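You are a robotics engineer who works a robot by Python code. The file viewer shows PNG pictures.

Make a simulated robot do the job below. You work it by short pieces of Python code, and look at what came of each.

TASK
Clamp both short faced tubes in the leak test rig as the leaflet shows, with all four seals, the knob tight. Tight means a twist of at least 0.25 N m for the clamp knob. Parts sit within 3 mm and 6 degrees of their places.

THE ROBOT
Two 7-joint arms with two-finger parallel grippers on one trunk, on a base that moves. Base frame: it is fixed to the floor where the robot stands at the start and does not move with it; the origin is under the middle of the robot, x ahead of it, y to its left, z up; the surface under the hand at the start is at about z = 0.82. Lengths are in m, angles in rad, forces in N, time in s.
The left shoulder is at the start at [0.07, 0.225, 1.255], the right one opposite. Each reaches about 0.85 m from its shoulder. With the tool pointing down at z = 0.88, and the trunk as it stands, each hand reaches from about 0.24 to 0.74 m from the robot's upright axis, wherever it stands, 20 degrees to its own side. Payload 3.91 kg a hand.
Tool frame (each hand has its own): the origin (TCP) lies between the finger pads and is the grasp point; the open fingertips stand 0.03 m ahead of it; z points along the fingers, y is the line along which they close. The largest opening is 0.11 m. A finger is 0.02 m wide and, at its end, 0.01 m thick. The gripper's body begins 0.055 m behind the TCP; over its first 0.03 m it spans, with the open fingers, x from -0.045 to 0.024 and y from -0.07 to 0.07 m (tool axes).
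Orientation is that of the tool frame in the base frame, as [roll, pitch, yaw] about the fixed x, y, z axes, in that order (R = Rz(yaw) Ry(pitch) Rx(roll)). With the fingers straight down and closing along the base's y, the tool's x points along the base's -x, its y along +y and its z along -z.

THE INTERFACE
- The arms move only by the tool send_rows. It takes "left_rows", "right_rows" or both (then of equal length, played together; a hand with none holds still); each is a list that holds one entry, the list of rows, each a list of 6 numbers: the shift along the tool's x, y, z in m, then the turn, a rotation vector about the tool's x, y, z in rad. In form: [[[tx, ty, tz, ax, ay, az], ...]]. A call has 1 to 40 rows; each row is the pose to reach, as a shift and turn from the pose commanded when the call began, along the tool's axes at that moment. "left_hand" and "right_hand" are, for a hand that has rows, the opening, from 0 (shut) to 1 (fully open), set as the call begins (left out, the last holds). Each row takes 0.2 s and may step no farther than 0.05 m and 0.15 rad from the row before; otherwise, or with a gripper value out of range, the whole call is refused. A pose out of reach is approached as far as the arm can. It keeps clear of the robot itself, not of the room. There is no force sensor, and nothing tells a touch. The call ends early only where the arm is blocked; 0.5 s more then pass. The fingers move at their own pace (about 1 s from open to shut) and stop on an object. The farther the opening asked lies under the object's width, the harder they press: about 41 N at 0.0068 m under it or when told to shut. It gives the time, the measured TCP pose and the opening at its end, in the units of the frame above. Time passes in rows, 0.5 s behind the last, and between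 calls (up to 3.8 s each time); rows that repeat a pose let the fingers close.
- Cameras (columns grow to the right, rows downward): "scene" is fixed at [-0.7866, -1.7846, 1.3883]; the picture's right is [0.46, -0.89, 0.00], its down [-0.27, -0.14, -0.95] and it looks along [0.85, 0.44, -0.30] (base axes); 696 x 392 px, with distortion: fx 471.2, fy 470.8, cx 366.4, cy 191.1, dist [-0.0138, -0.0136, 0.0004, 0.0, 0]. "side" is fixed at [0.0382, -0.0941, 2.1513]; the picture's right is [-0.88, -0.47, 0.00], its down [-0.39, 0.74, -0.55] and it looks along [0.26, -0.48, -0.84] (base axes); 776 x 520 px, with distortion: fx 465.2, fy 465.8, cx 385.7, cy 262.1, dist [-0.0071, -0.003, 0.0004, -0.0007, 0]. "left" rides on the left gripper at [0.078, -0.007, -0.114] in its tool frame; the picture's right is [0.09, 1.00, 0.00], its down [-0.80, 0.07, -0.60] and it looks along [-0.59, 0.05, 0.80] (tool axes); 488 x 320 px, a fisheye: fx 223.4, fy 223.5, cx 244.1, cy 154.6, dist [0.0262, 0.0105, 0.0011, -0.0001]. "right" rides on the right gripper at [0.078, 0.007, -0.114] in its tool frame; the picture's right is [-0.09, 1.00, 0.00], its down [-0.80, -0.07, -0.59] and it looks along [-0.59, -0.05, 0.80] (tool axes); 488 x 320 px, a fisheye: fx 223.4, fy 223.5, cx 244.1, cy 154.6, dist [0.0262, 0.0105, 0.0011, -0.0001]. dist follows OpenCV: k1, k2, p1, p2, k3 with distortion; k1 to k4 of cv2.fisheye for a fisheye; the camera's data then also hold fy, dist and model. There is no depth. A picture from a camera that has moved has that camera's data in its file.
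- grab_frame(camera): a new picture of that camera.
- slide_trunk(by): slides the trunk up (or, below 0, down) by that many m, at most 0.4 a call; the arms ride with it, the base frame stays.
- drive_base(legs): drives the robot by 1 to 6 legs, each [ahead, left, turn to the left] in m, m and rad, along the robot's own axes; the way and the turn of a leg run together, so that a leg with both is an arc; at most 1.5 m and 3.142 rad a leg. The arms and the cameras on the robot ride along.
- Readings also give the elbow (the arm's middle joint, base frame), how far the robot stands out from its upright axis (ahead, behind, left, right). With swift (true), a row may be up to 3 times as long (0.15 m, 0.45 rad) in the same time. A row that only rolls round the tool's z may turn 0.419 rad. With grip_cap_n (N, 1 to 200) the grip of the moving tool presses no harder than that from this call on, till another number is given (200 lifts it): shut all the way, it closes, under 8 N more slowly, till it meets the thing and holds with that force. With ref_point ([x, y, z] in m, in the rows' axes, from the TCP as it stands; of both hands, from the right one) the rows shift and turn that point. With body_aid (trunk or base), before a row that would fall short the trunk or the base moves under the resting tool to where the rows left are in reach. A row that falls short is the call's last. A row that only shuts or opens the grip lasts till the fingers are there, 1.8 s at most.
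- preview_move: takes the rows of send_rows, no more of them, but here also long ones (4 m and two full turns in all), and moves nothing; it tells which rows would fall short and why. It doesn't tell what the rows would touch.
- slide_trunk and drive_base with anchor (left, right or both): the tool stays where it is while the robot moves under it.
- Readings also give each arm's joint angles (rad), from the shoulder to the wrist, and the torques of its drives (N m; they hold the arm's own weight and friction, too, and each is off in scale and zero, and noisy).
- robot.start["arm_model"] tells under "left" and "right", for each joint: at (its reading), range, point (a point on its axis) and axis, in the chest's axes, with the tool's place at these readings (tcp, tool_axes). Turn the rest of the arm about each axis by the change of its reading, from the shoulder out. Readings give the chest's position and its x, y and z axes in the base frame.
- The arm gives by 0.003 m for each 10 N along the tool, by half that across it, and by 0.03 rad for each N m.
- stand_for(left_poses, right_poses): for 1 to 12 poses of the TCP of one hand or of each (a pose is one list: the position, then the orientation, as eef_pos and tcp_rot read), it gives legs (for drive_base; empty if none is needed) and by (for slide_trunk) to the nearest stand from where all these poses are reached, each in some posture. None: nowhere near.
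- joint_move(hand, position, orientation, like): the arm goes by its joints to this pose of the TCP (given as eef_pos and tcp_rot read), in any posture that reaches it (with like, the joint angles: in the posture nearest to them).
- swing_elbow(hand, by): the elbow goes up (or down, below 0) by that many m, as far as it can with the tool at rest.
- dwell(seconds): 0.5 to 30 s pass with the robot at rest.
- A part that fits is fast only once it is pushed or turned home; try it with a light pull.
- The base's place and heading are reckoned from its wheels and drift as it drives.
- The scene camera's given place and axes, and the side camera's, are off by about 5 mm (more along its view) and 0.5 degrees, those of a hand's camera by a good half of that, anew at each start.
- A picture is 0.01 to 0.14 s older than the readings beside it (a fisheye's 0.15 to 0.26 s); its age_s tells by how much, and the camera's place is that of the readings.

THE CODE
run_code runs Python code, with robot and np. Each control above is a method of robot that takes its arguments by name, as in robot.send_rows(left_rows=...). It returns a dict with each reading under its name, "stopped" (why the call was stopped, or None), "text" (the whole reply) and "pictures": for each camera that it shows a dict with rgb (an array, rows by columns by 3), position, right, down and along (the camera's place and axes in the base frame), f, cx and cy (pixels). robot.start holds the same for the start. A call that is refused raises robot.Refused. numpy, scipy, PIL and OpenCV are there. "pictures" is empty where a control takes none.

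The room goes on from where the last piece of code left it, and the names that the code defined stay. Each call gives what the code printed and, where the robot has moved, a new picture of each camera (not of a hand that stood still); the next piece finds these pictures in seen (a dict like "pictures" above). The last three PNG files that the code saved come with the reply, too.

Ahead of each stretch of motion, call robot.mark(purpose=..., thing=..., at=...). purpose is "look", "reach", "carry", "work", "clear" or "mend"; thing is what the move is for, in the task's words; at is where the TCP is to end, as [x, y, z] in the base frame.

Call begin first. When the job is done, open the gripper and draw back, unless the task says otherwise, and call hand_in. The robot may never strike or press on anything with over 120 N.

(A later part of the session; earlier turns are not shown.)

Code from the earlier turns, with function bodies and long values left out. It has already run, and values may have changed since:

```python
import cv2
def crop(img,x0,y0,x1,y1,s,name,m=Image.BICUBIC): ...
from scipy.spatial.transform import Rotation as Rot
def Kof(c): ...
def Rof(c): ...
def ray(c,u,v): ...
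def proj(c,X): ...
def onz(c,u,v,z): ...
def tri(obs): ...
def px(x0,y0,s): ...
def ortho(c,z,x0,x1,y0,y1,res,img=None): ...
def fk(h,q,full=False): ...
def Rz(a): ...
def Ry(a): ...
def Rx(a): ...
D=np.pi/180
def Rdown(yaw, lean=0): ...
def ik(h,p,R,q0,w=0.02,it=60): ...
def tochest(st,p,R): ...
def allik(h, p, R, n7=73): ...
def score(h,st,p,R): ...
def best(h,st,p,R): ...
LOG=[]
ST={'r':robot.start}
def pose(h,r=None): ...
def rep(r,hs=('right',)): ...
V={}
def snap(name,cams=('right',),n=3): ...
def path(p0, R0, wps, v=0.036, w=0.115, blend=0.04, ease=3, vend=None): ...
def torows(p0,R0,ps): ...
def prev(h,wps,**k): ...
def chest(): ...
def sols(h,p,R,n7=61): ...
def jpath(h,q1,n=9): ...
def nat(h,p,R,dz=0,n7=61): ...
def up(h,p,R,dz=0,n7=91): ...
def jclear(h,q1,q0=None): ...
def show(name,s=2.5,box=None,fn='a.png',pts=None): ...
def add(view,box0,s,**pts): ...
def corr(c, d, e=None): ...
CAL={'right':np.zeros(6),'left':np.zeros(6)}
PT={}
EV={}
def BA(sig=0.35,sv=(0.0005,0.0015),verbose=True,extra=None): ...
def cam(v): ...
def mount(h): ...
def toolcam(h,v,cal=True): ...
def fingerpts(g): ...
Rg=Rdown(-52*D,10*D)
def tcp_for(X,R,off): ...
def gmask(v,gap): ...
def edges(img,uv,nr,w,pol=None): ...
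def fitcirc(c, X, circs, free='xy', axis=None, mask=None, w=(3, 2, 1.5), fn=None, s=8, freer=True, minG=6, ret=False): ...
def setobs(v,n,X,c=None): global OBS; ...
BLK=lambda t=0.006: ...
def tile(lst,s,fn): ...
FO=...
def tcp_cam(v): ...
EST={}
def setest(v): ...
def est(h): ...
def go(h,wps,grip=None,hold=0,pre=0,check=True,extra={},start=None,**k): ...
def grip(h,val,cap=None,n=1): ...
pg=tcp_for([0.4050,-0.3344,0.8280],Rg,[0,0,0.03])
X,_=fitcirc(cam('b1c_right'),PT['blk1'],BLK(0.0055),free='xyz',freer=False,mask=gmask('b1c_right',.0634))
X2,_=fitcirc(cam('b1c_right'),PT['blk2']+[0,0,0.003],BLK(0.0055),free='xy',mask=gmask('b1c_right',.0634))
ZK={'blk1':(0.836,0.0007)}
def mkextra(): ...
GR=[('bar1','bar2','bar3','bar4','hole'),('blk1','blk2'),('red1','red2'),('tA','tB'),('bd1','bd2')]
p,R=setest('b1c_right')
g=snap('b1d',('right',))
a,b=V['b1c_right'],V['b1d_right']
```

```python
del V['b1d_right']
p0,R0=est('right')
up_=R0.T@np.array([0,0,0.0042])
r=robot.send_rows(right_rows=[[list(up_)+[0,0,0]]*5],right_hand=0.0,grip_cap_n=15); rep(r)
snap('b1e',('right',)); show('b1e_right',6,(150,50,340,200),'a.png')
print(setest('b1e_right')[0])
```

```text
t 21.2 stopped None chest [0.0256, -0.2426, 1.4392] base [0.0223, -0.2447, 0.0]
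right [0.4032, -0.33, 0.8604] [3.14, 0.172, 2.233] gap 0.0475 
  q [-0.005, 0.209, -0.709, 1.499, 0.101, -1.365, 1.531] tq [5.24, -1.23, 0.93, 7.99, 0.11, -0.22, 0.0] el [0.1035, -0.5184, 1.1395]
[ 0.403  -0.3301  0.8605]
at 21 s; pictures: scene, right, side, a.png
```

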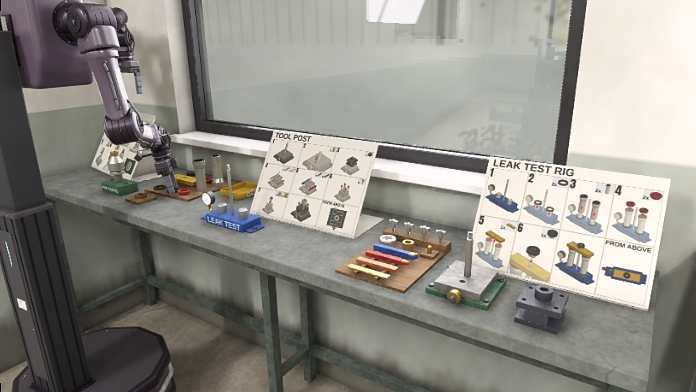

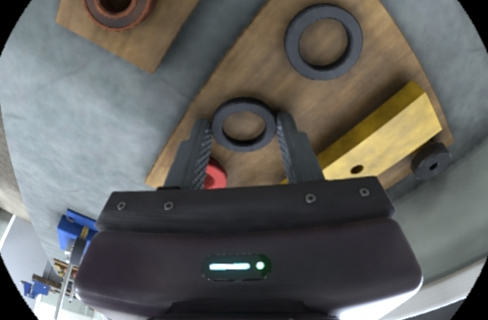

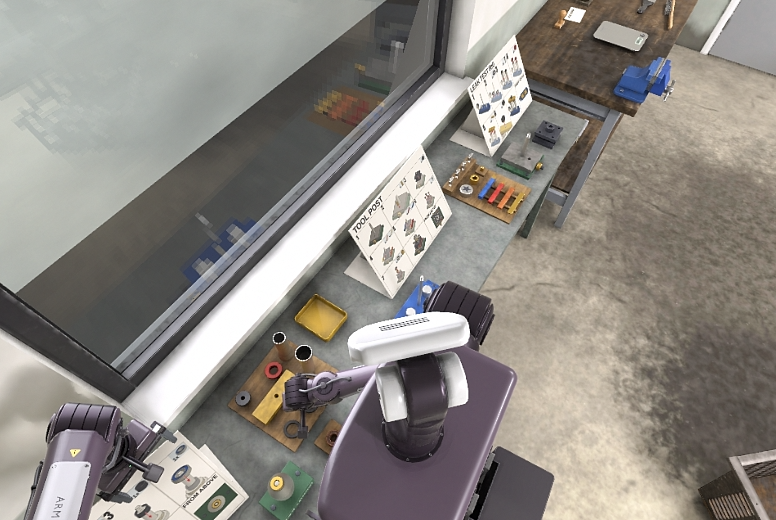

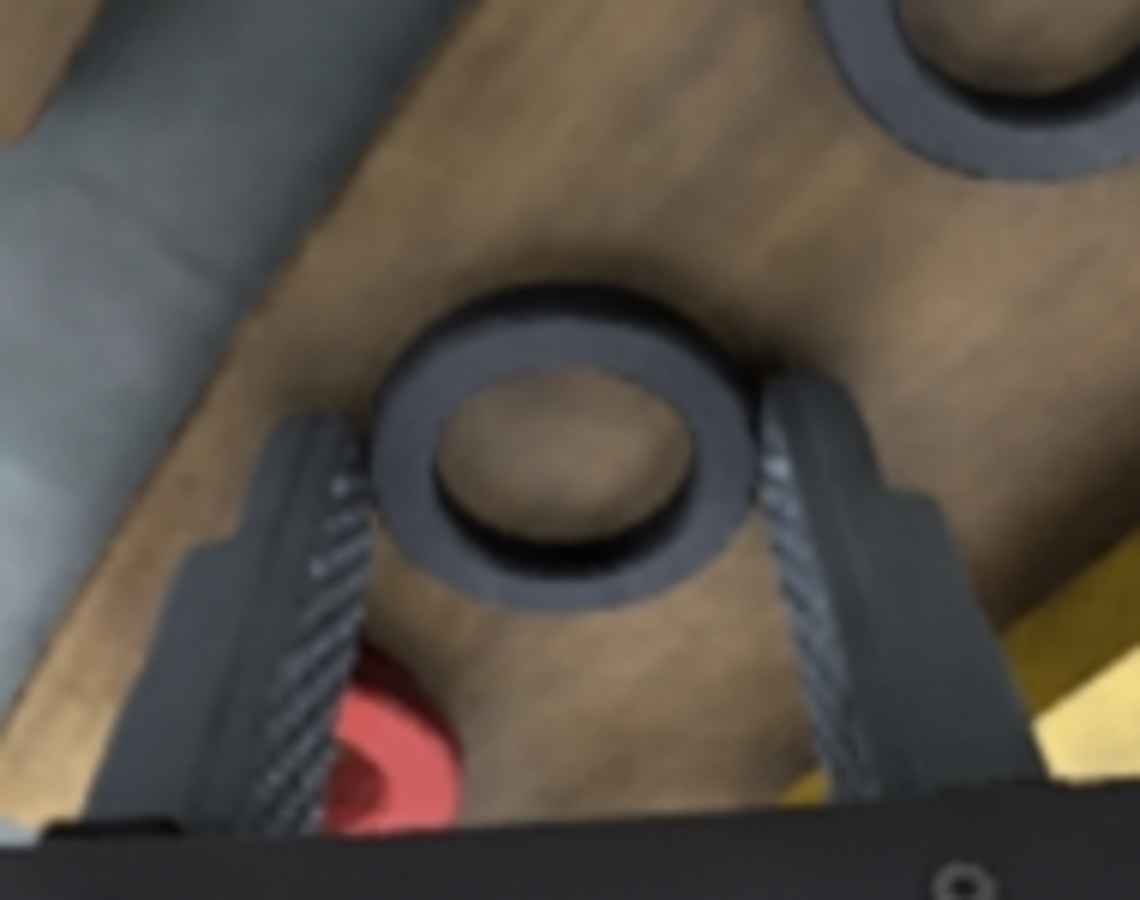

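```python
show('w1_right',9,(100,0,240,45),'a.png')
show('b1a_right',9,(60,115,140,240),'b.png')
tc=toolcam('right','b1e_right'); p,R=est('right')
Xr,_=fitcirc(tc,R.T@(PT['blk1']-p),BLK(0.0055),axis=R.T,mask=gmask('b1e_right',.0475)); print(Xr)
```

```text
fit [0.0009 0.0001 0.0254] r [23.75 23.75 15.73 15.73] med 0.1 n 119
[0.0009 0.0001 0.0254]
at 21 s; pictures: a.png, b.png
```

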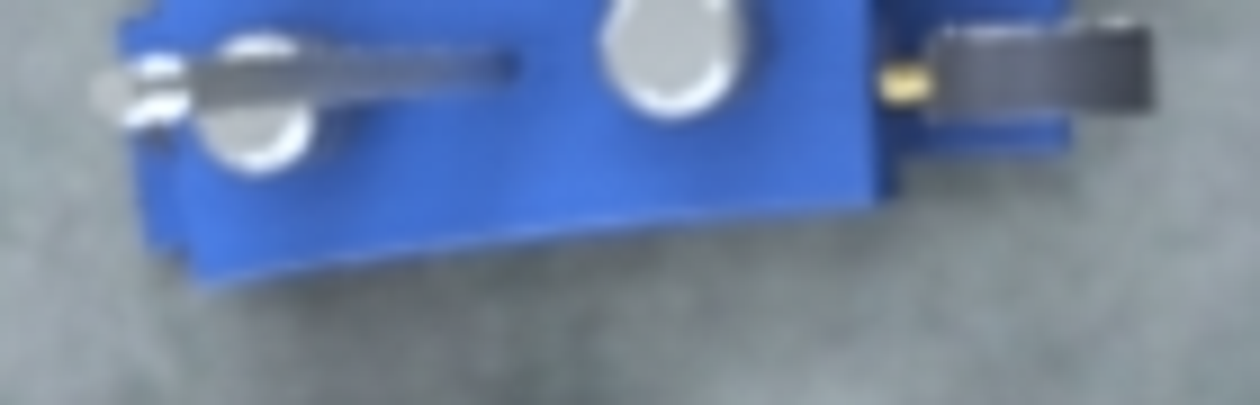

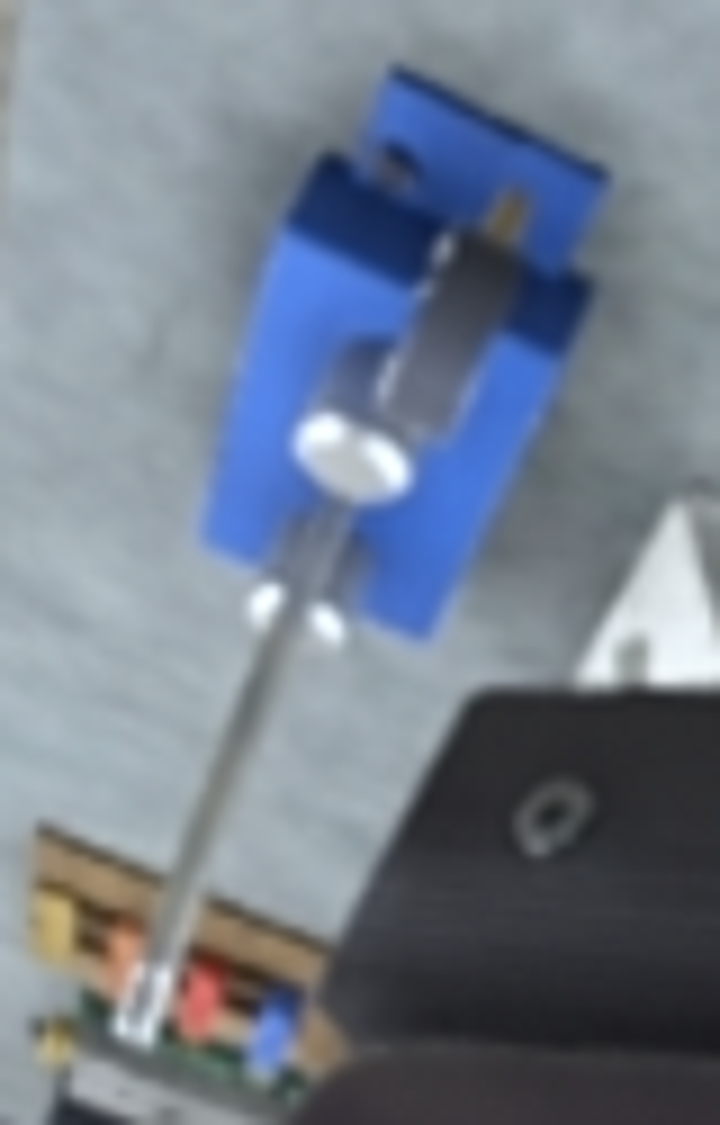

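```python
add('w1_right',(100,0),9,spL=(666,45),spR=(255,103),studtop=(113,93),rgFL=(873,203),rgFR=(198,288))
add('b1a_right',(60,115),9,spL=(350,465),spR=(295,618),studtop=(132,1045),rgFL=(560,360),rgFR=(430,642),rgNL=(283,222),rgNR=(197,543))
add('start_right',(30,0),8,spL=(645,131),spR=(360,203),studtop=(118,254),rgFL=(836,243),rgFR=(358,343),rgNR=(310,90))
GR+= [('spL','spR'),('rgFL','rgFR','rgNL','rgNR')]
BA(sv=(0.001,0.002),extra=mkextra())
a=px(375,265,10)
print('gauge',tri([(cam('w1_right'),*px(100,0,9)(1040,68)),(cam('b1a_right'),*px(60,115,9)(450,335))]))
```

```text
cal R [ 0.329  -1.6251 -1.3097  0.7969  2.471   0.6383] +- [0.4 0.4 0.5 2.4 2.4 1.9]
b1a_right rms 0.16 max 0.43 [ 0.2  0.4 -0.1  0.2 -1.1  1. ]
b1b_right rms 0.26 max 0.86 [-0.8 -0.2  2.7 -0.1 -0.5 -1.5]
b1c_right rms 0.05 max 0.07 [-0.2 -0.5 -0.1 -0.1  0.1 -0.4]
drv_right rms 0.16 max 0.3 [-0.2  0.2  0.4  0.1 -0.1  0.8]
start_right rms 0.25 max 0.81 [ 1.4  1.3  0.5 -1.4  0.9 -0. ]
w1_right rms 0.21 max 0.7 [ 0.9  0.  -0.6 -0.4 -0.1 -0.7]
bar1 [ 0.4642 -0.379   0.8545] [0.9 0.8 0.9]
bar2 [ 0.4744 -0.2282  0.8548] [0.9 0.8 0.9]
bar3 [ 0.5246 -0.2304  0.8546] [1.  0.9 0.9]
bar4 [ 0.5151 -0.383   0.8547] [1.  0.9 0.9]
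bd1 [ 0.3588 -0.4558  0.825 ] [0.8 0.8 1. ]
bd2 [ 0.3728 -0.2059  0.8251] [1.  1.3 1.1]
blk1 [ 0.4049 -0.3337  0.8353] [0.7 0.7 0.7]
blk2 [ 0.4093 -0.2541  0.8353] [0.8 0.7 0.8]
foot [ 0.5993 -0.1122  0.8229] [2.8 4.1 4.4]
hole [ 0.4939 -0.305   0.8546] [0.9 0.7 0.9]
knob [ 0.5735 -0.256   0.8532] [1.2 0.9 1.2]
red1 [ 0.3995 -0.3974  0.8413] [0.8 0.8 1. ]
red2 [ 0.5505 -0.3644  0.8412] [1.  0.9 1.1]
rgFL [ 0.3175 -0.6764  0.8451] [1.1 1.2 1.9]
rgFR [ 0.3026 -0.843   0.8451] [1.5 1.9 1.9]
rgNR [ 0.2245 -0.8363  0.8451] [1.7 2.2 1.9]
spL [ 0.2757 -0.7088  0.8749] [1.2 1.3 1.9]
spR [ 0.2662 -0.8029  0.8748] [1.4 1.7 1.9]
studtop [ 0.2719 -0.7541  1.017 ] [1.1 1.6 1.7]
tA [ 0.4656 -0.4221  0.9462] [0.7 0.7 0.9]
tB [ 0.5508 -0.4269  0.9462] [1.  0.9 0.9]
gauge (array([ 0.2943, -0.6319,  0.8812]), [[-0.0, 0.2], [-0.2, -0.1]])
at 21 s; pictures: none, as the robot has not moved
```

```python
PSI=-5.7*D
RL=Rdown(PSI-90*D,10*D); offB=np.array([0.0009,0.0001,0.0254])
robot.mark(purpose='carry',thing='first black seal onto the left spigot',at=tcp_for([0.2757,-0.7088,0.851],RL,offB).tolist())
p0,R0=est('right')
r=go('right',[(p0+[-0.005,0,0.09],R0,0.06),([0.29,-0.60,0.98],Rdown(-85*D,10*D),0.08),(tcp_for([0.2765,-0.703,0.92],RL,offB),RL)])
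```

```text
t 25.0 stopped None chest [0.0237, -0.2429, 1.4387] base [0.0223, -0.2447, 0.0]
right [0.2763, -0.6981, 0.9459] [-3.138, 0.174, 1.473] gap 0.0472 
  q [-0.382, -0.112, 0.616, 1.937, 0.206, -1.475, 0.857] tq [1.33, 4.45, 0.97, 8.97, 0.15, 0.04, 0.06] el [-0.0075, -0.4449, 1.1545]
  rows 16 err mm [-0.5  1.4  0.7] deg [0.05 0.2  0.06]
at 25 s; pictures: scene, right, side
```

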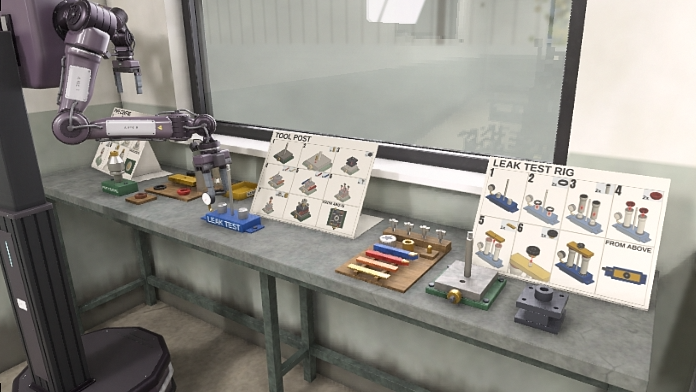

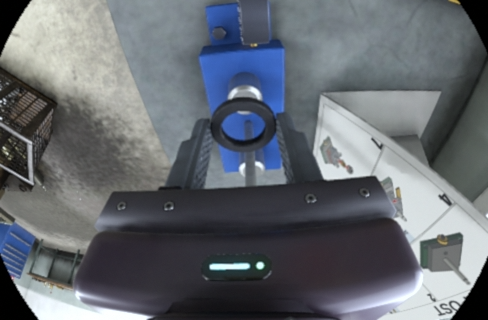

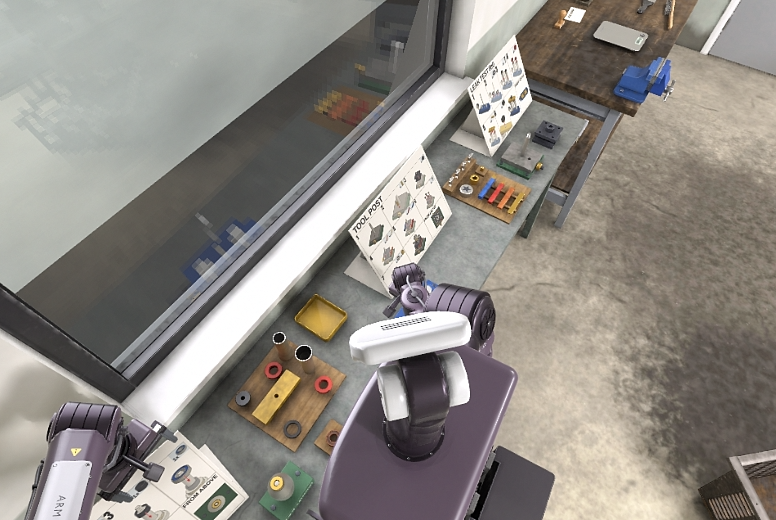

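```python
snap('s1a',('right',)); show('s1a_right',5,(130,20,370,200),'a.png',pts=None)
```

```text
at 25 s; pictures: a.png
```

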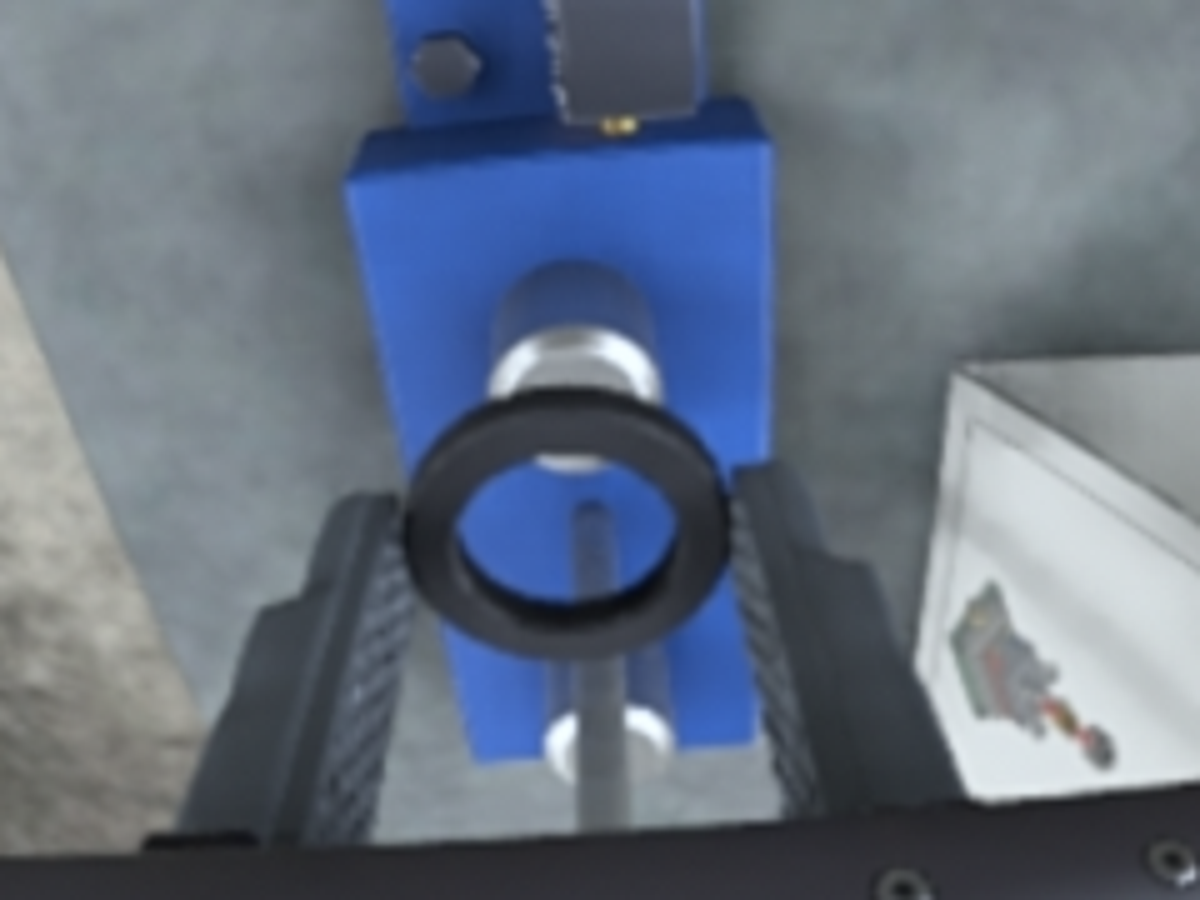

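```python
add('s1a_right',(130,20),5,rgNL=(345,183),rgFL=(774,140),rgNR=(473,764),rgFR=(757,744))
def heldmask(v,gap,X,A,r,h,rin=None):
    m=gmask(v,gap).astype(np.uint8); tc=toolcam(V[v]['cam'],v); a=np.arange(0,360,10)*D
    def circ(r,dz): return proj(tc,X+np.stack([r*np.cos(a),r*np.sin(a),np.full(len(a),dz)],1)@A.T)
    k=np.zeros_like(m); cv2.fillConvexPoly(k,cv2.convexHull(np.round(np.vstack([circ(r,0),circ(r,-h)])).astype(np.int32)),1)
    if rin:
        k1=np.zeros_like(m);k2=k1.copy()
        cv2.fillConvexPoly(k1,np.round(circ(rin,0)).astype(np.int32),1);cv2.fillConvexPoly(k2,np.round(circ(rin,-h)).astype(np.int32),1); k[(k1&k2)>0]=0
    return (m>0)|(cv2.dilate(k,np.ones((3,3),np.uint8))>0)
AB=Rg.T
Xr,_=fitcirc(toolcam('right','s1a_right'),offB,BLK(0.0055),axis=AB,mask=gmask('s1a_right',.0475),fn='b.png')
mk=heldmask('s1a_right',.0475,Xr,AB,0.024,0.0055,0.0157)
SP=[(-0.003,0.015,(-90,90),(-.58,-.58,-.58)),(-0.003,0.015,'far',(-.7,-.7,0))]
X,_=fitcirc(cam('s1a_right'),PT['spL'],SP,mask=mk,fn='a.png',s=14); setobs('s1a_right','spL',X)
BA(sv=(0.001,0.002),extra=mkextra())
print(np.mean([PT[k] for k in('rgFL','rgFR','rgNL','rgNR')],0))
```

```text
fit [ 0.001  -0.0001  0.0254] r [23.63 23.63 15.88 15.88] med 0.09 n 121
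  fit [ 0.2766 -0.7082  0.8749] r [15.57 15.57] med 0.08 n 44
cal R [ 0.3153 -1.7661 -1.1307 -0.1665  2.6575  0.0339] +- [0.4 0.4 0.5 2.2 2.1 1.7]
b1a_right rms 0.18 max 0.42 [ 0.3  0.6  0.1 -0.1 -1.   1.2]
b1b_right rms 0.26 max 0.86 [-0.6 -0.1  3.  -0.1 -0.7 -1.5]
b1c_right rms 0.06 max 0.07 [ 0.  -0.5  0.1 -0.1 -0.  -0.4]
drv_right rms 0.17 max 0.31 [-0.2  0.4  0.5  0.4 -0.2  0.9]
s1a_right rms 0.15 max 0.31 [-0.6 -0.9 -0.6 -0.3  0.5  0.3]
start_right rms 0.26 max 0.78 [ 1.5  1.5  0.4 -1.4  1.2 -0.1]
w1_right rms 0.22 max 0.7 [ 1.   0.3 -0.9 -0.1 -0.2 -0.7]
bar1 [ 0.4644 -0.379   0.8548] [0.8 0.8 0.9]
bar2 [ 0.4745 -0.2283  0.8551] [0.9 0.8 0.9]
bar3 [ 0.5246 -0.2305  0.8549] [1.  0.8 0.9]
bar4 [ 0.5153 -0.383   0.855 ] [1.  0.9 0.9]
bd1 [ 0.3591 -0.4558  0.8255] [0.7 0.7 0.9]
bd2 [ 0.373  -0.2063  0.8255] [1.  1.2 1. ]
blk1 [ 0.4051 -0.3338  0.8355] [0.7 0.7 0.6]
blk2 [ 0.4095 -0.2542  0.8355] [0.8 0.7 0.8]
foot [ 0.5991 -0.1127  0.8237] [2.8 4.  4.4]
hole [ 0.494  -0.305   0.8549] [0.9 0.7 0.9]
knob [ 0.5735 -0.256   0.8535] [1.2 0.9 1.1]
red1 [ 0.3998 -0.3974  0.8417] [0.7 0.7 1. ]
red2 [ 0.5506 -0.3643  0.8416] [1.  0.8 1. ]
rgFL [ 0.3186 -0.6751  0.8464] [0.8 1.  1.5]
rgFR [ 0.3034 -0.8418  0.8464] [1.1 1.6 1.5]
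rgNL [ 0.241  -0.6685  0.8463] [1.  1.  1.5]
rgNR [ 0.225  -0.8349  0.8464] [1.2 1.8 1.5]
spL [ 0.2762 -0.708   0.8761] [0.8 1.2 1.6]
spR [ 0.267  -0.8017  0.876 ] [1.1 1.6 1.7]
studtop [ 0.2725 -0.7529  1.0179] [0.9 1.5 1.5]
tA [ 0.4658 -0.422   0.9465] [0.7 0.7 0.8]
tB [ 0.5508 -0.4267  0.9465] [0.9 0.9 0.9]
[ 0.272  -0.7551  0.8464]
at 25 s; pictures: b.png, a.png
```

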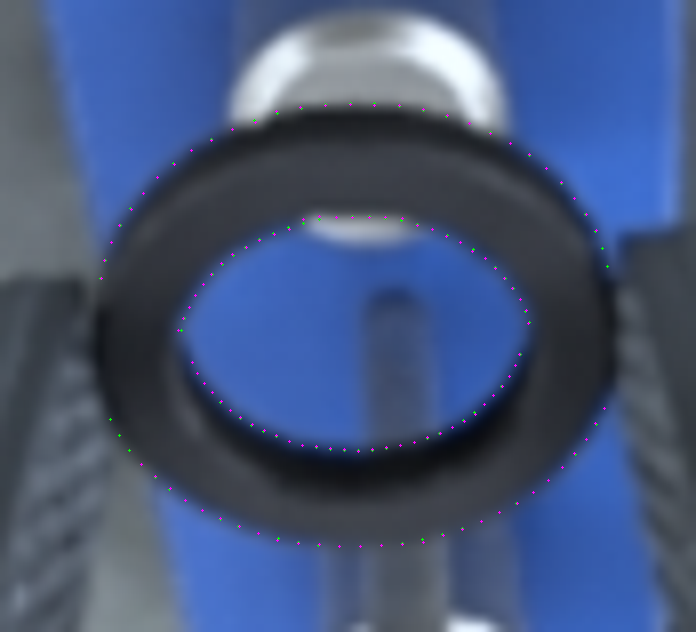

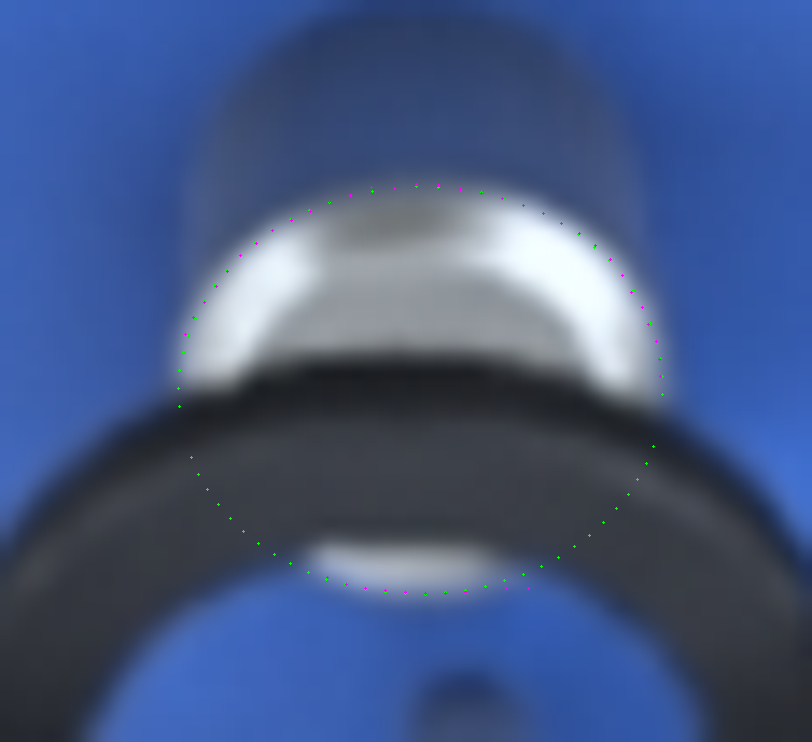

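```python
setest('s1a_right'); offB=Xr.copy()
r=go('right',[(tcp_for([0.2762,-0.708,0.884],RL,offB),RL)],v=0.016,ease=2)
```

```text
t 26.3 stopped None chest [0.0237, -0.2429, 1.4387] base [0.0223, -0.2447, 0.0]
right [0.2781, -0.7057, 0.9092] [3.14, 0.182, 1.473] gap 0.0472 
  q [-0.347, -0.113, 0.635, 1.813, 0.195, -1.37, 0.846] tq [1.57, 3.84, 0.71, 8.52, 0.17, 0.05, 0.03] el [0.0035, -0.4455, 1.1517]
  rows 4 err mm [ 1.5 -1.   0. ] deg [-0.43 -0.05  0.11]
at 26 s; pictures: scene, right, side
```

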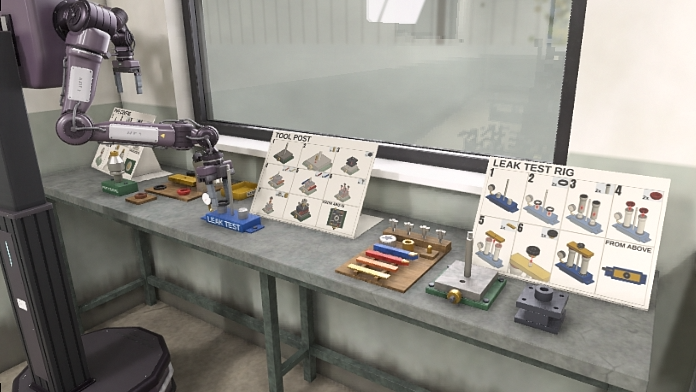

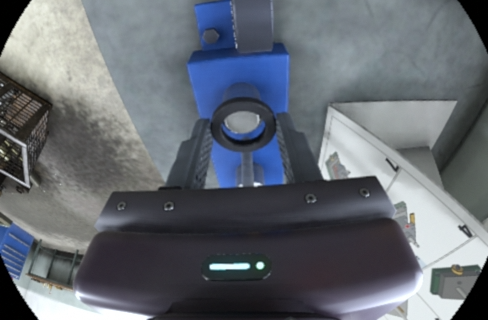

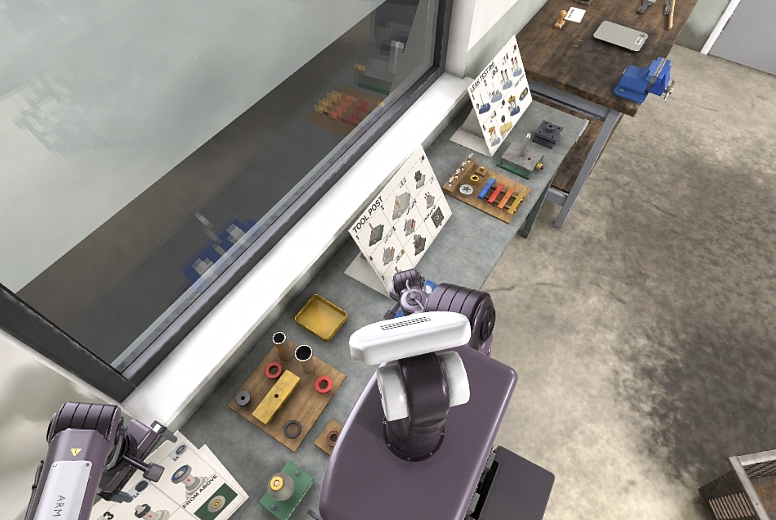

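```python
snap('s1b',('right',)); show('s1b_right',5,(130,20,370,200),'a.png')
X,_=fitcirc(cam('s1b_right'),PT['spL'],[(-0.003,0.0154,'far',(-.7,-.7,0)),(-0.0297,0.015,'near')],mask=mk,fn='b.png',s=14,freer=False)
p,R=tcp_cam('s1b_right'); print(p+R@offB)
```

```text
fit [ 0.2771 -0.7075  0.8761] r [15.4 15. ] med 0.28 n 59
[ 0.2774 -0.7104  0.8837]
at 26 s; pictures: a.png, b.png
```

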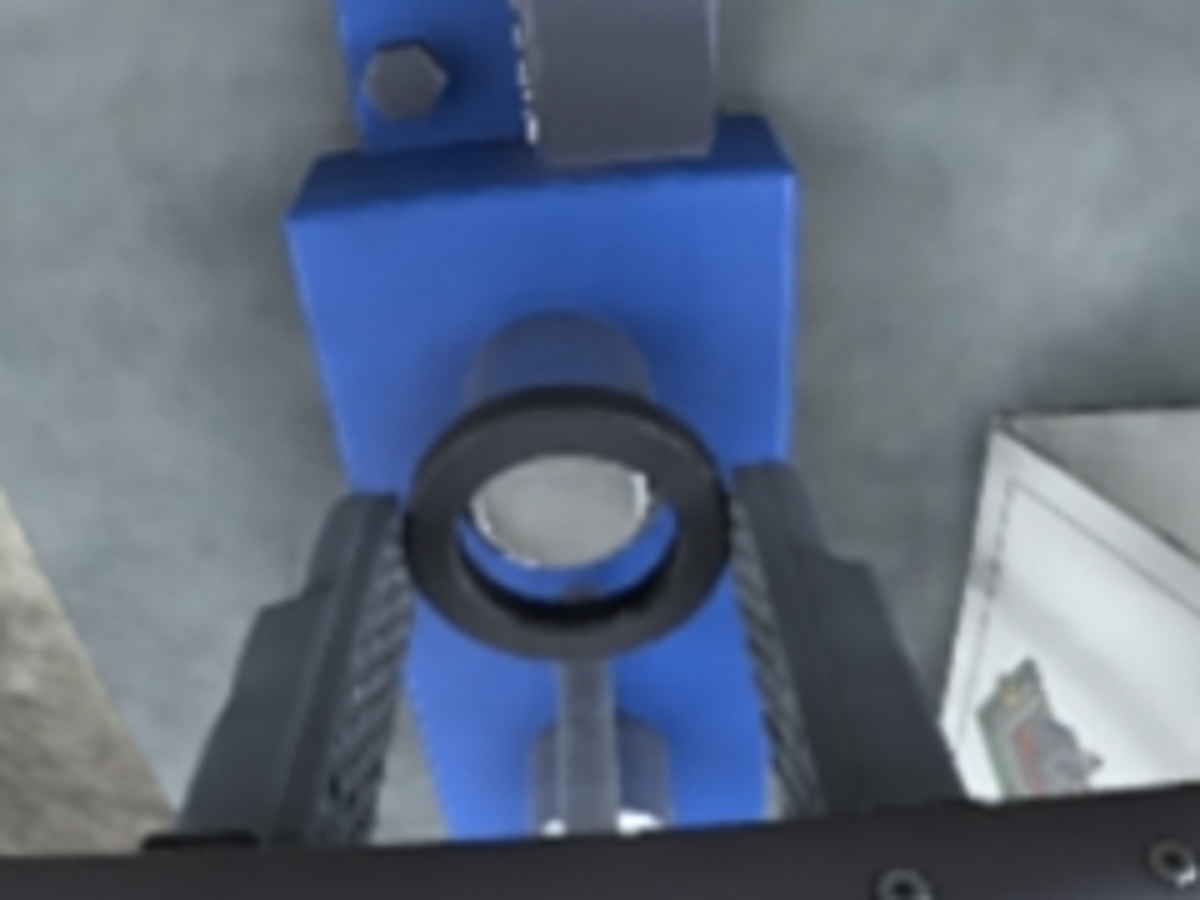

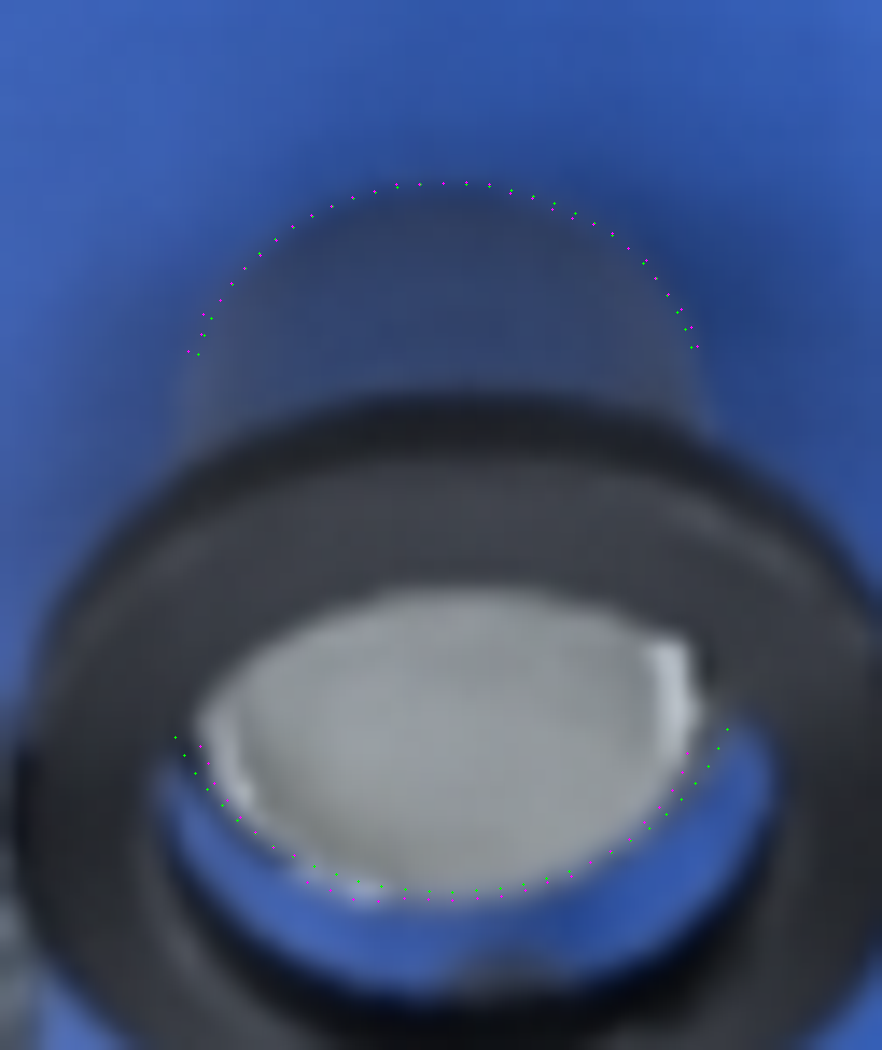

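```python
add('s1b_right',(130,20),5,rgNL=(285,220),rgFL=(798,173))
X,rs=fitcirc(cam('s1b_right'),PT['spL'],[(0,0.0135,'far',(-.7,-.7,0)),(-0.0297,0.015,'near')],mask=mk,fn='b.png',s=14)
X2,rs=fitcirc(cam('s1a_right'),PT['spL'],[(0,0.0135,(140,220),(-.7,-.7,0)),(-0.0297,0.015,'near')],mask=mk,fn='a.png',s=14)
setobs('s1b_right','spL',X)
BA(sv=(0.001,0.002),extra=mkextra(),verbose=False)
print(PT['spL'],PT['rgFL'],EV['s1b_right'],EV['s1a_right'])
p,R=setest('s1b_right'); print(p+R@offB)
```

```text
fit [ 0.2767 -0.7082  0.8761] r [12.9  15.63] med 0.12 n 64
  fit [ 0.2763 -0.7079  0.8761] r [13.56 15.43] med 0.06 n 45
[ 0.2764 -0.7079  0.8763] [ 0.3189 -0.6752  0.8466] [-0.0005  0.     -0.      0.0001  0.0008  0.0007] [-0.0004 -0.0008 -0.0006 -0.0004  0.     -0.0002]
[ 0.2771 -0.7101  0.8838]
at 26 s; pictures: b.png, a.png
```

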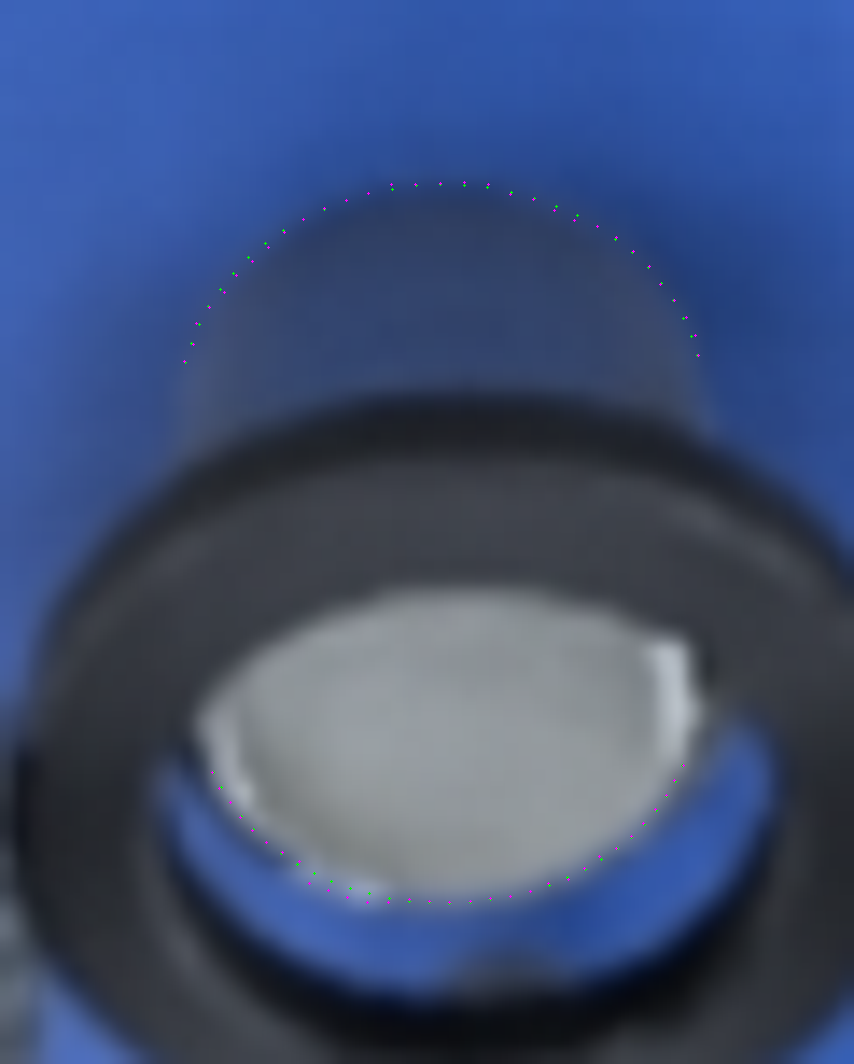

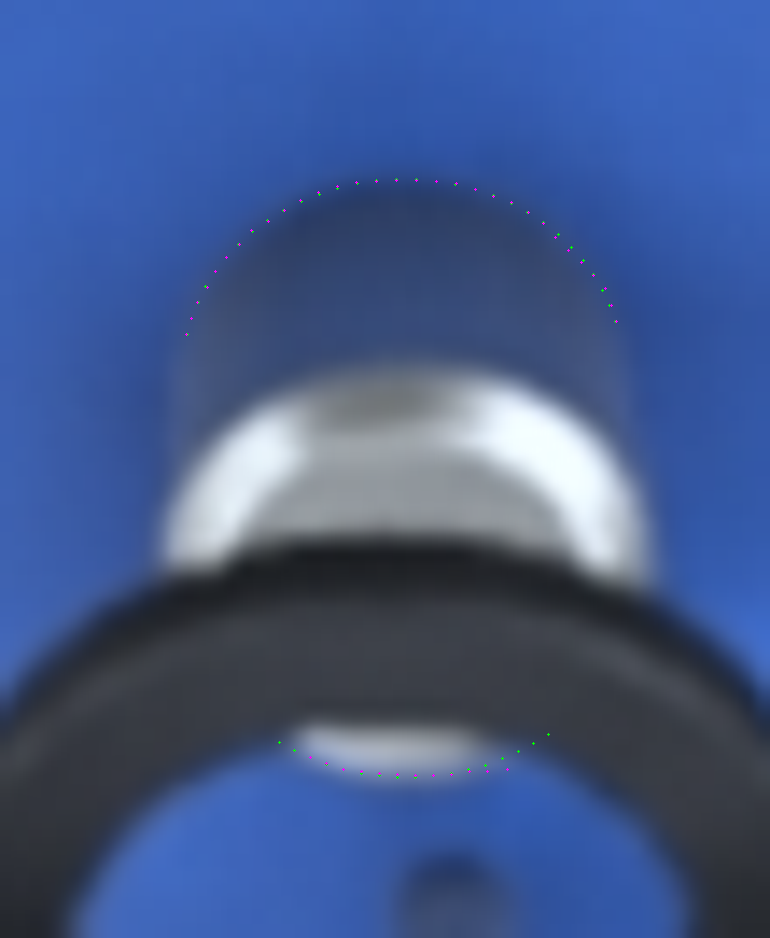

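```python
p0,R0=est('right')
r=go('right',[(tcp_for([0.2764,-0.7081,0.8825],R0,offB),R0,0.001),(tcp_for([0.2764,-0.7081,0.8525],R0,offB),R0)],v=0.006,ease=2)
snap('s1c',('right',)); show('s1c_right',5,(130,20,370,200),'a.png')
p,R=setest('s1c_right'); print(p+R@offB)
fitcirc(toolcam('right','s1c_right'),offB,BLK(0.0055),axis=AB,mask=gmask('s1a_right',.0475))
```

```text
t 28.1 stopped None chest [0.0231, -0.2428, 1.4396] base [0.0223, -0.2446, 0.0]
right [0.277, -0.7047, 0.881] [3.14, 0.18, 1.473] gap 0.0469 
  q [-0.332, -0.106, 0.634, 1.719, 0.148, -1.293, 0.899] tq [2.16, 4.35, 1.57, 8.09, 0.12, 0.39, 0.0] el [0.0069, -0.4468, 1.1524]
  rows 7 err mm [ 0.2 -0.1  3.4] deg [ 0.05 -0.01  0.01]
[ 0.2767 -0.7075  0.8558]
  fit [0.0009 0.0002 0.0254] r [23.07 23.07 14.38 14.38] med 0.37 n 92
at 28 s; pictures: scene, right, side, a.png
```

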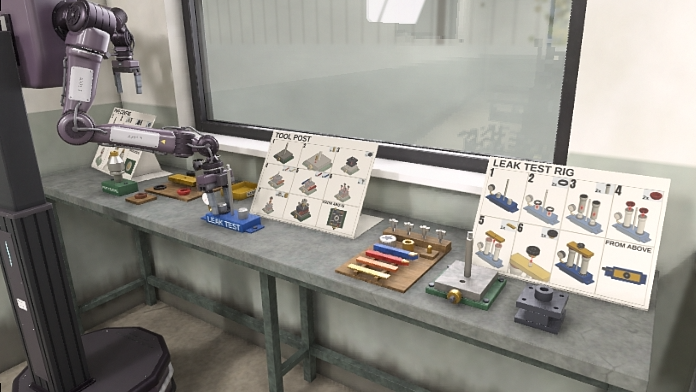

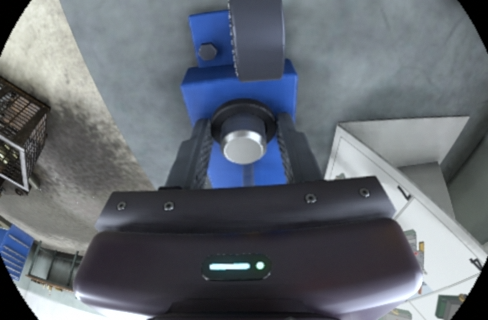

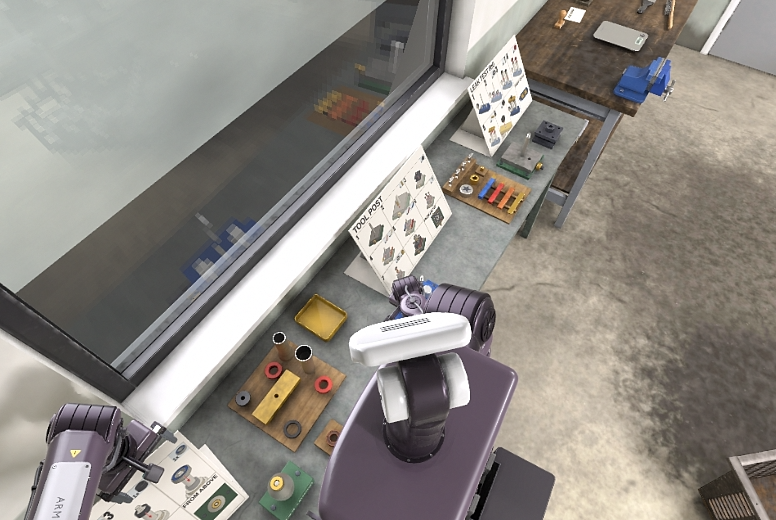

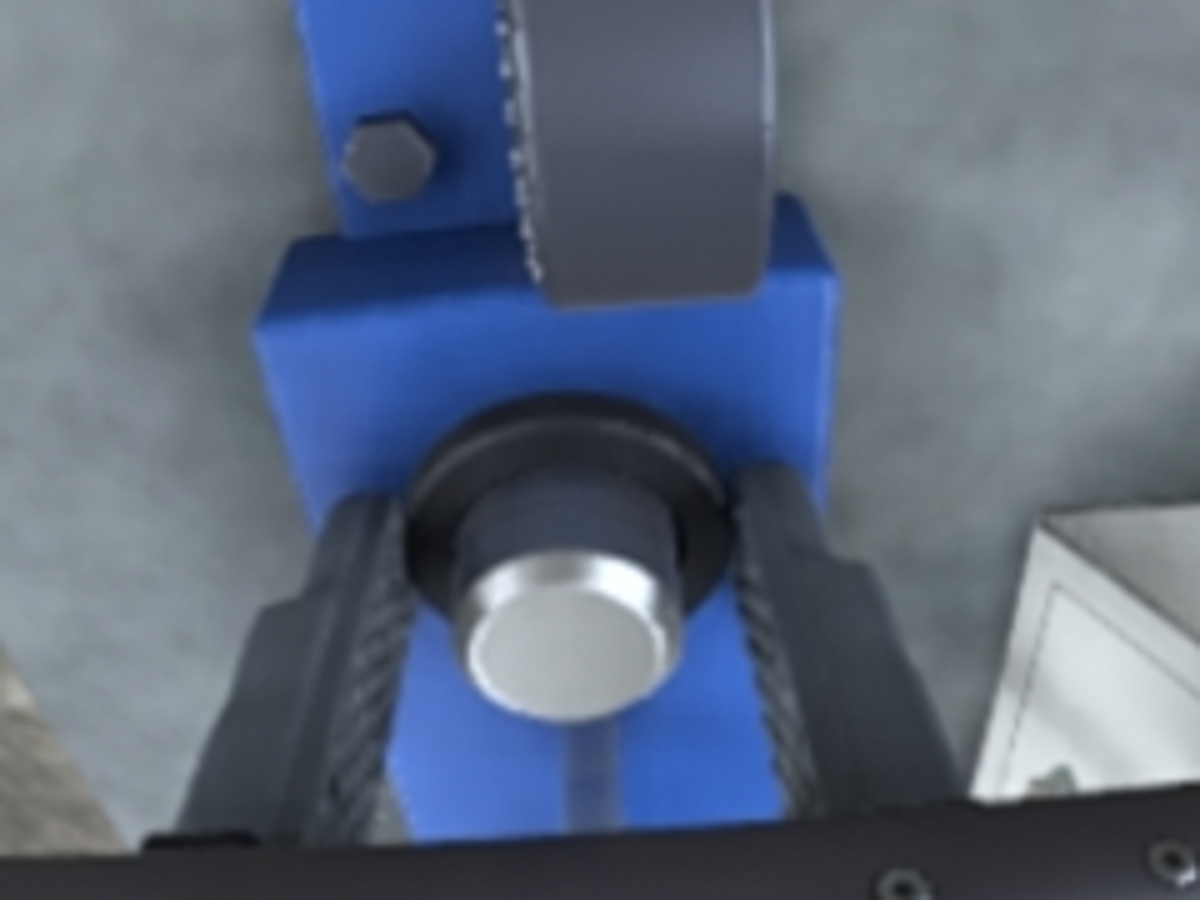

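```python
snap('s1d',('right','scene')); 
print(V['s1d_right']['position'],V['s1c_right']['position'])
show('s1d_scene',10,(175,135,270,240),'b.png')
add('s1d_right',(130,20),5,rgNL=(252,331),rgFL=(840,271))
X,rs=fitcirc(cam('s1d_right'),PT['spL'],[(0,0.0125,'far',(-.7,-.7,0)),(-0.005,0.0152,'near',(-.58,-.58,-.58))],fn='a.png',s=14)
setobs('s1d_right','spL',X)
BA(sv=(0.001,0.002),extra=mkextra(),verbose=False)
print(PT['spL'],PT['rgFL'],EV['s1d_right'],EV['s1b_right'],EV['s1a_right'])
p,R=setest('s1d_right'); print(p+R@offB)
def jac(h):
    c,Rc=chest(); p,R,pts,ax=fk(h,ST['r'][h+'_joint angles'],True)
    return np.vstack([Rc@np.cross(ax,p+0.03*R[:,2]-pts).T,Rc@ax.T])
print(jac('right'))
```

```text
[ 0.2935 -0.6071  0.9785] [ 0.2935 -0.6071  0.9785]
  fit [ 0.2761 -0.7082  0.8763] r [12.8  14.13] med 0.16 n 62
[ 0.2764 -0.7077  0.8769] [ 0.319  -0.6751  0.8468] [ 0.0001 -0.0004 -0.0005 -0.0001 -0.0004 -0.0007] [-0.0004  0.0002  0.0002  0.0002  0.0009  0.0011] [-0.0004 -0.0007 -0.0005 -0.0003  0.0001  0.    ]
[ 0.2769 -0.7076  0.8554]
[[ 0.5875  0.0795 -0.2898  0.269  -0.0942  0.158   0.    ]
 [ 0.0014 -0.4948 -0.3639 -0.1445 -0.0954 -0.1509  0.0001]
 [ 0.1849  0.2309  0.0598  0.3687  0.0188  0.0256 -0.    ]
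 [ 0.0015 -0.9458 -0.3231 -0.5868 -0.2098 -0.6957 -0.0134]
 [-1.     -0.0005  0.1027 -0.8017  0.0145 -0.7048 -0.1806]
 [ 0.0028  0.3247 -0.9408  0.114  -0.9776  0.1388 -0.9835]]
at 28 s; pictures: b.png, a.png
```

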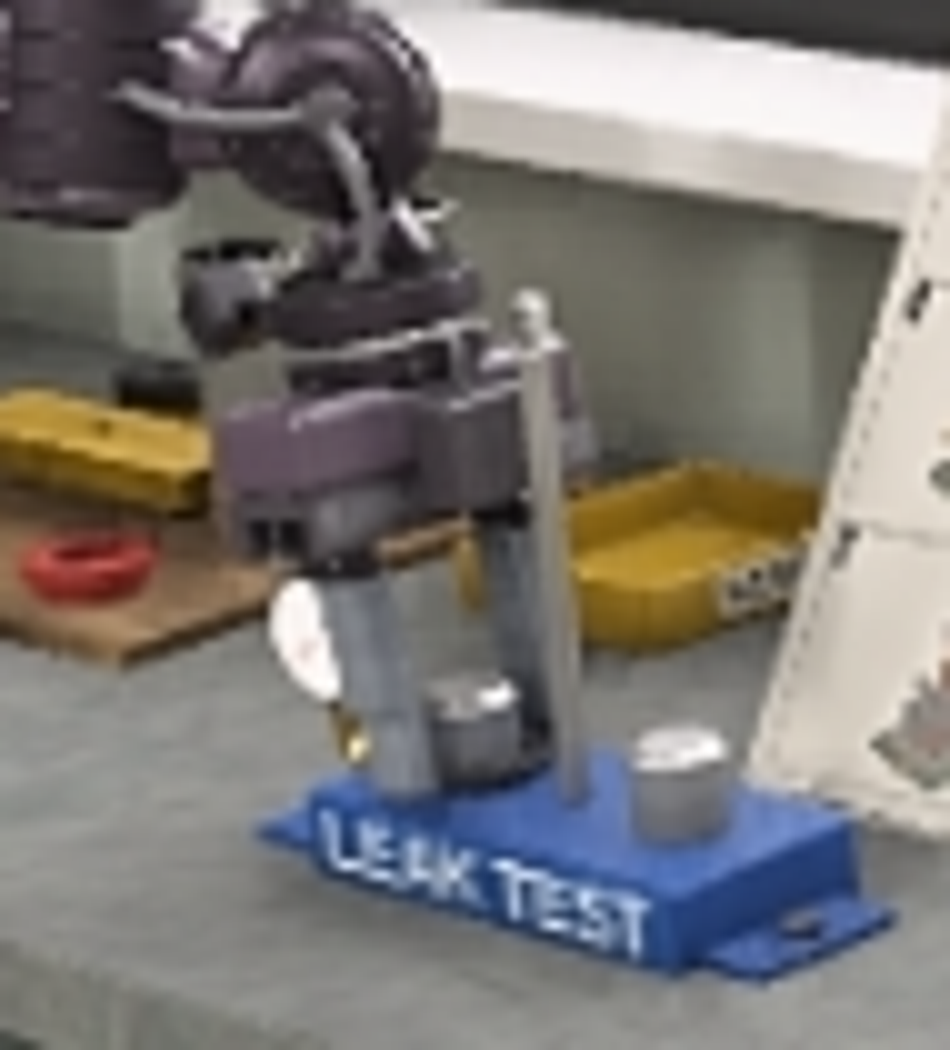

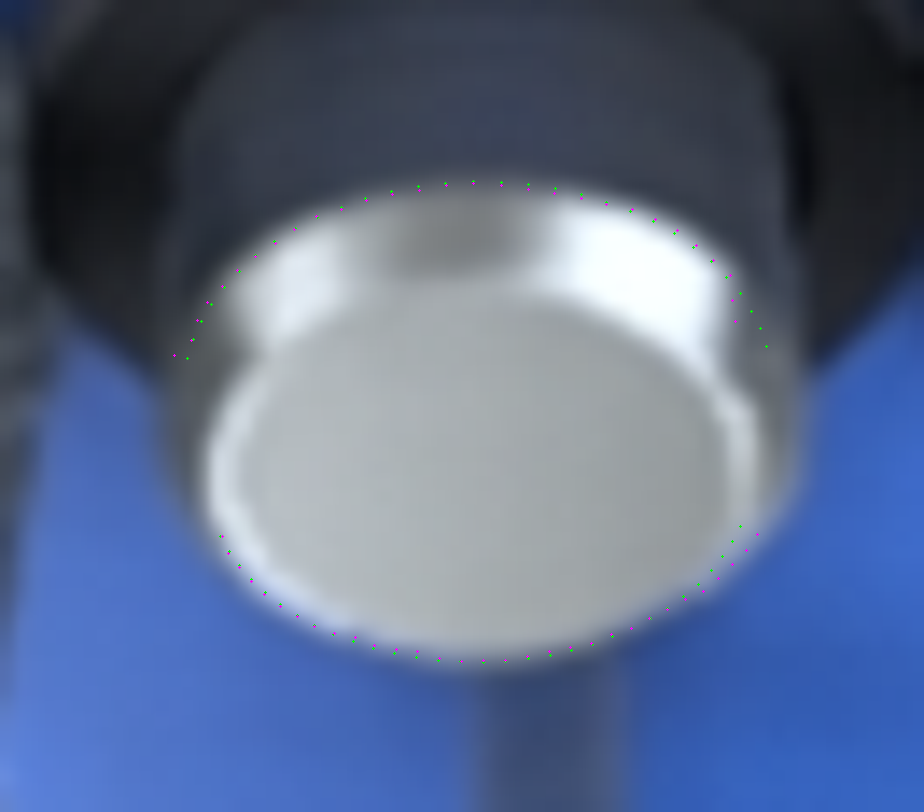

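```python
robot.mark(purpose='clear',thing='first black seal',at=[0.278,-0.69,0.97])
r=grip('right',0.062/0.11,n=1)
Rg2=Rdown(20*D,10*D)
pg2=tcp_for([0.4095,-0.2542,0.8355],Rg2,[0.001,0,0.0257])
robot.mark(purpose='reach',thing='second black seal',at=pg2.tolist())
p0,R0=est('right')
r=go('right',[(p0+[0.001,0.012,0.10],R0,0.05),([0.31,-0.56,0.99],Rdown(-60*D,10*D),0.08),([0.385,-0.30,0.97],Rdown(10*D,10*D),0.06),(pg2+[0,0,0.035],Rg2)],w=0.135)
```

```text
t 28.8 stopped None chest [0.0231, -0.2426, 1.4409] base [0.0222, -0.2447, 0.0]
right [0.2765, -0.7057, 0.8817] [3.14, 0.18, 1.473] gap 0.0616 
  q [-0.332, -0.106, 0.637, 1.717, 0.147, -1.293, 0.897] tq [2.96, 4.35, 0.65, 7.89, -0.02, 0.36, 0.02] el [0.0069, -0.4468, 1.1524]
t 33.3 stopped None chest [0.0245, -0.2411, 1.4394] base [0.0223, -0.2447, 0.0]
right [0.4062, -0.254, 0.8938] [-3.14, 0.17, -2.791] gap 0.062 
  q [0.037, 0.175, -0.709, 1.553, -0.333, -1.29, 0.705] tq [7.85, -3.65, 1.59, 8.14, -0.02, 0.04, -0.05] el [0.1171, -0.5094, 1.1438]
  rows 20 err mm [-0.   1.4 -2.2] deg [-0.17  0.21  0.07]
at 33 s; pictures: scene, right, side
```

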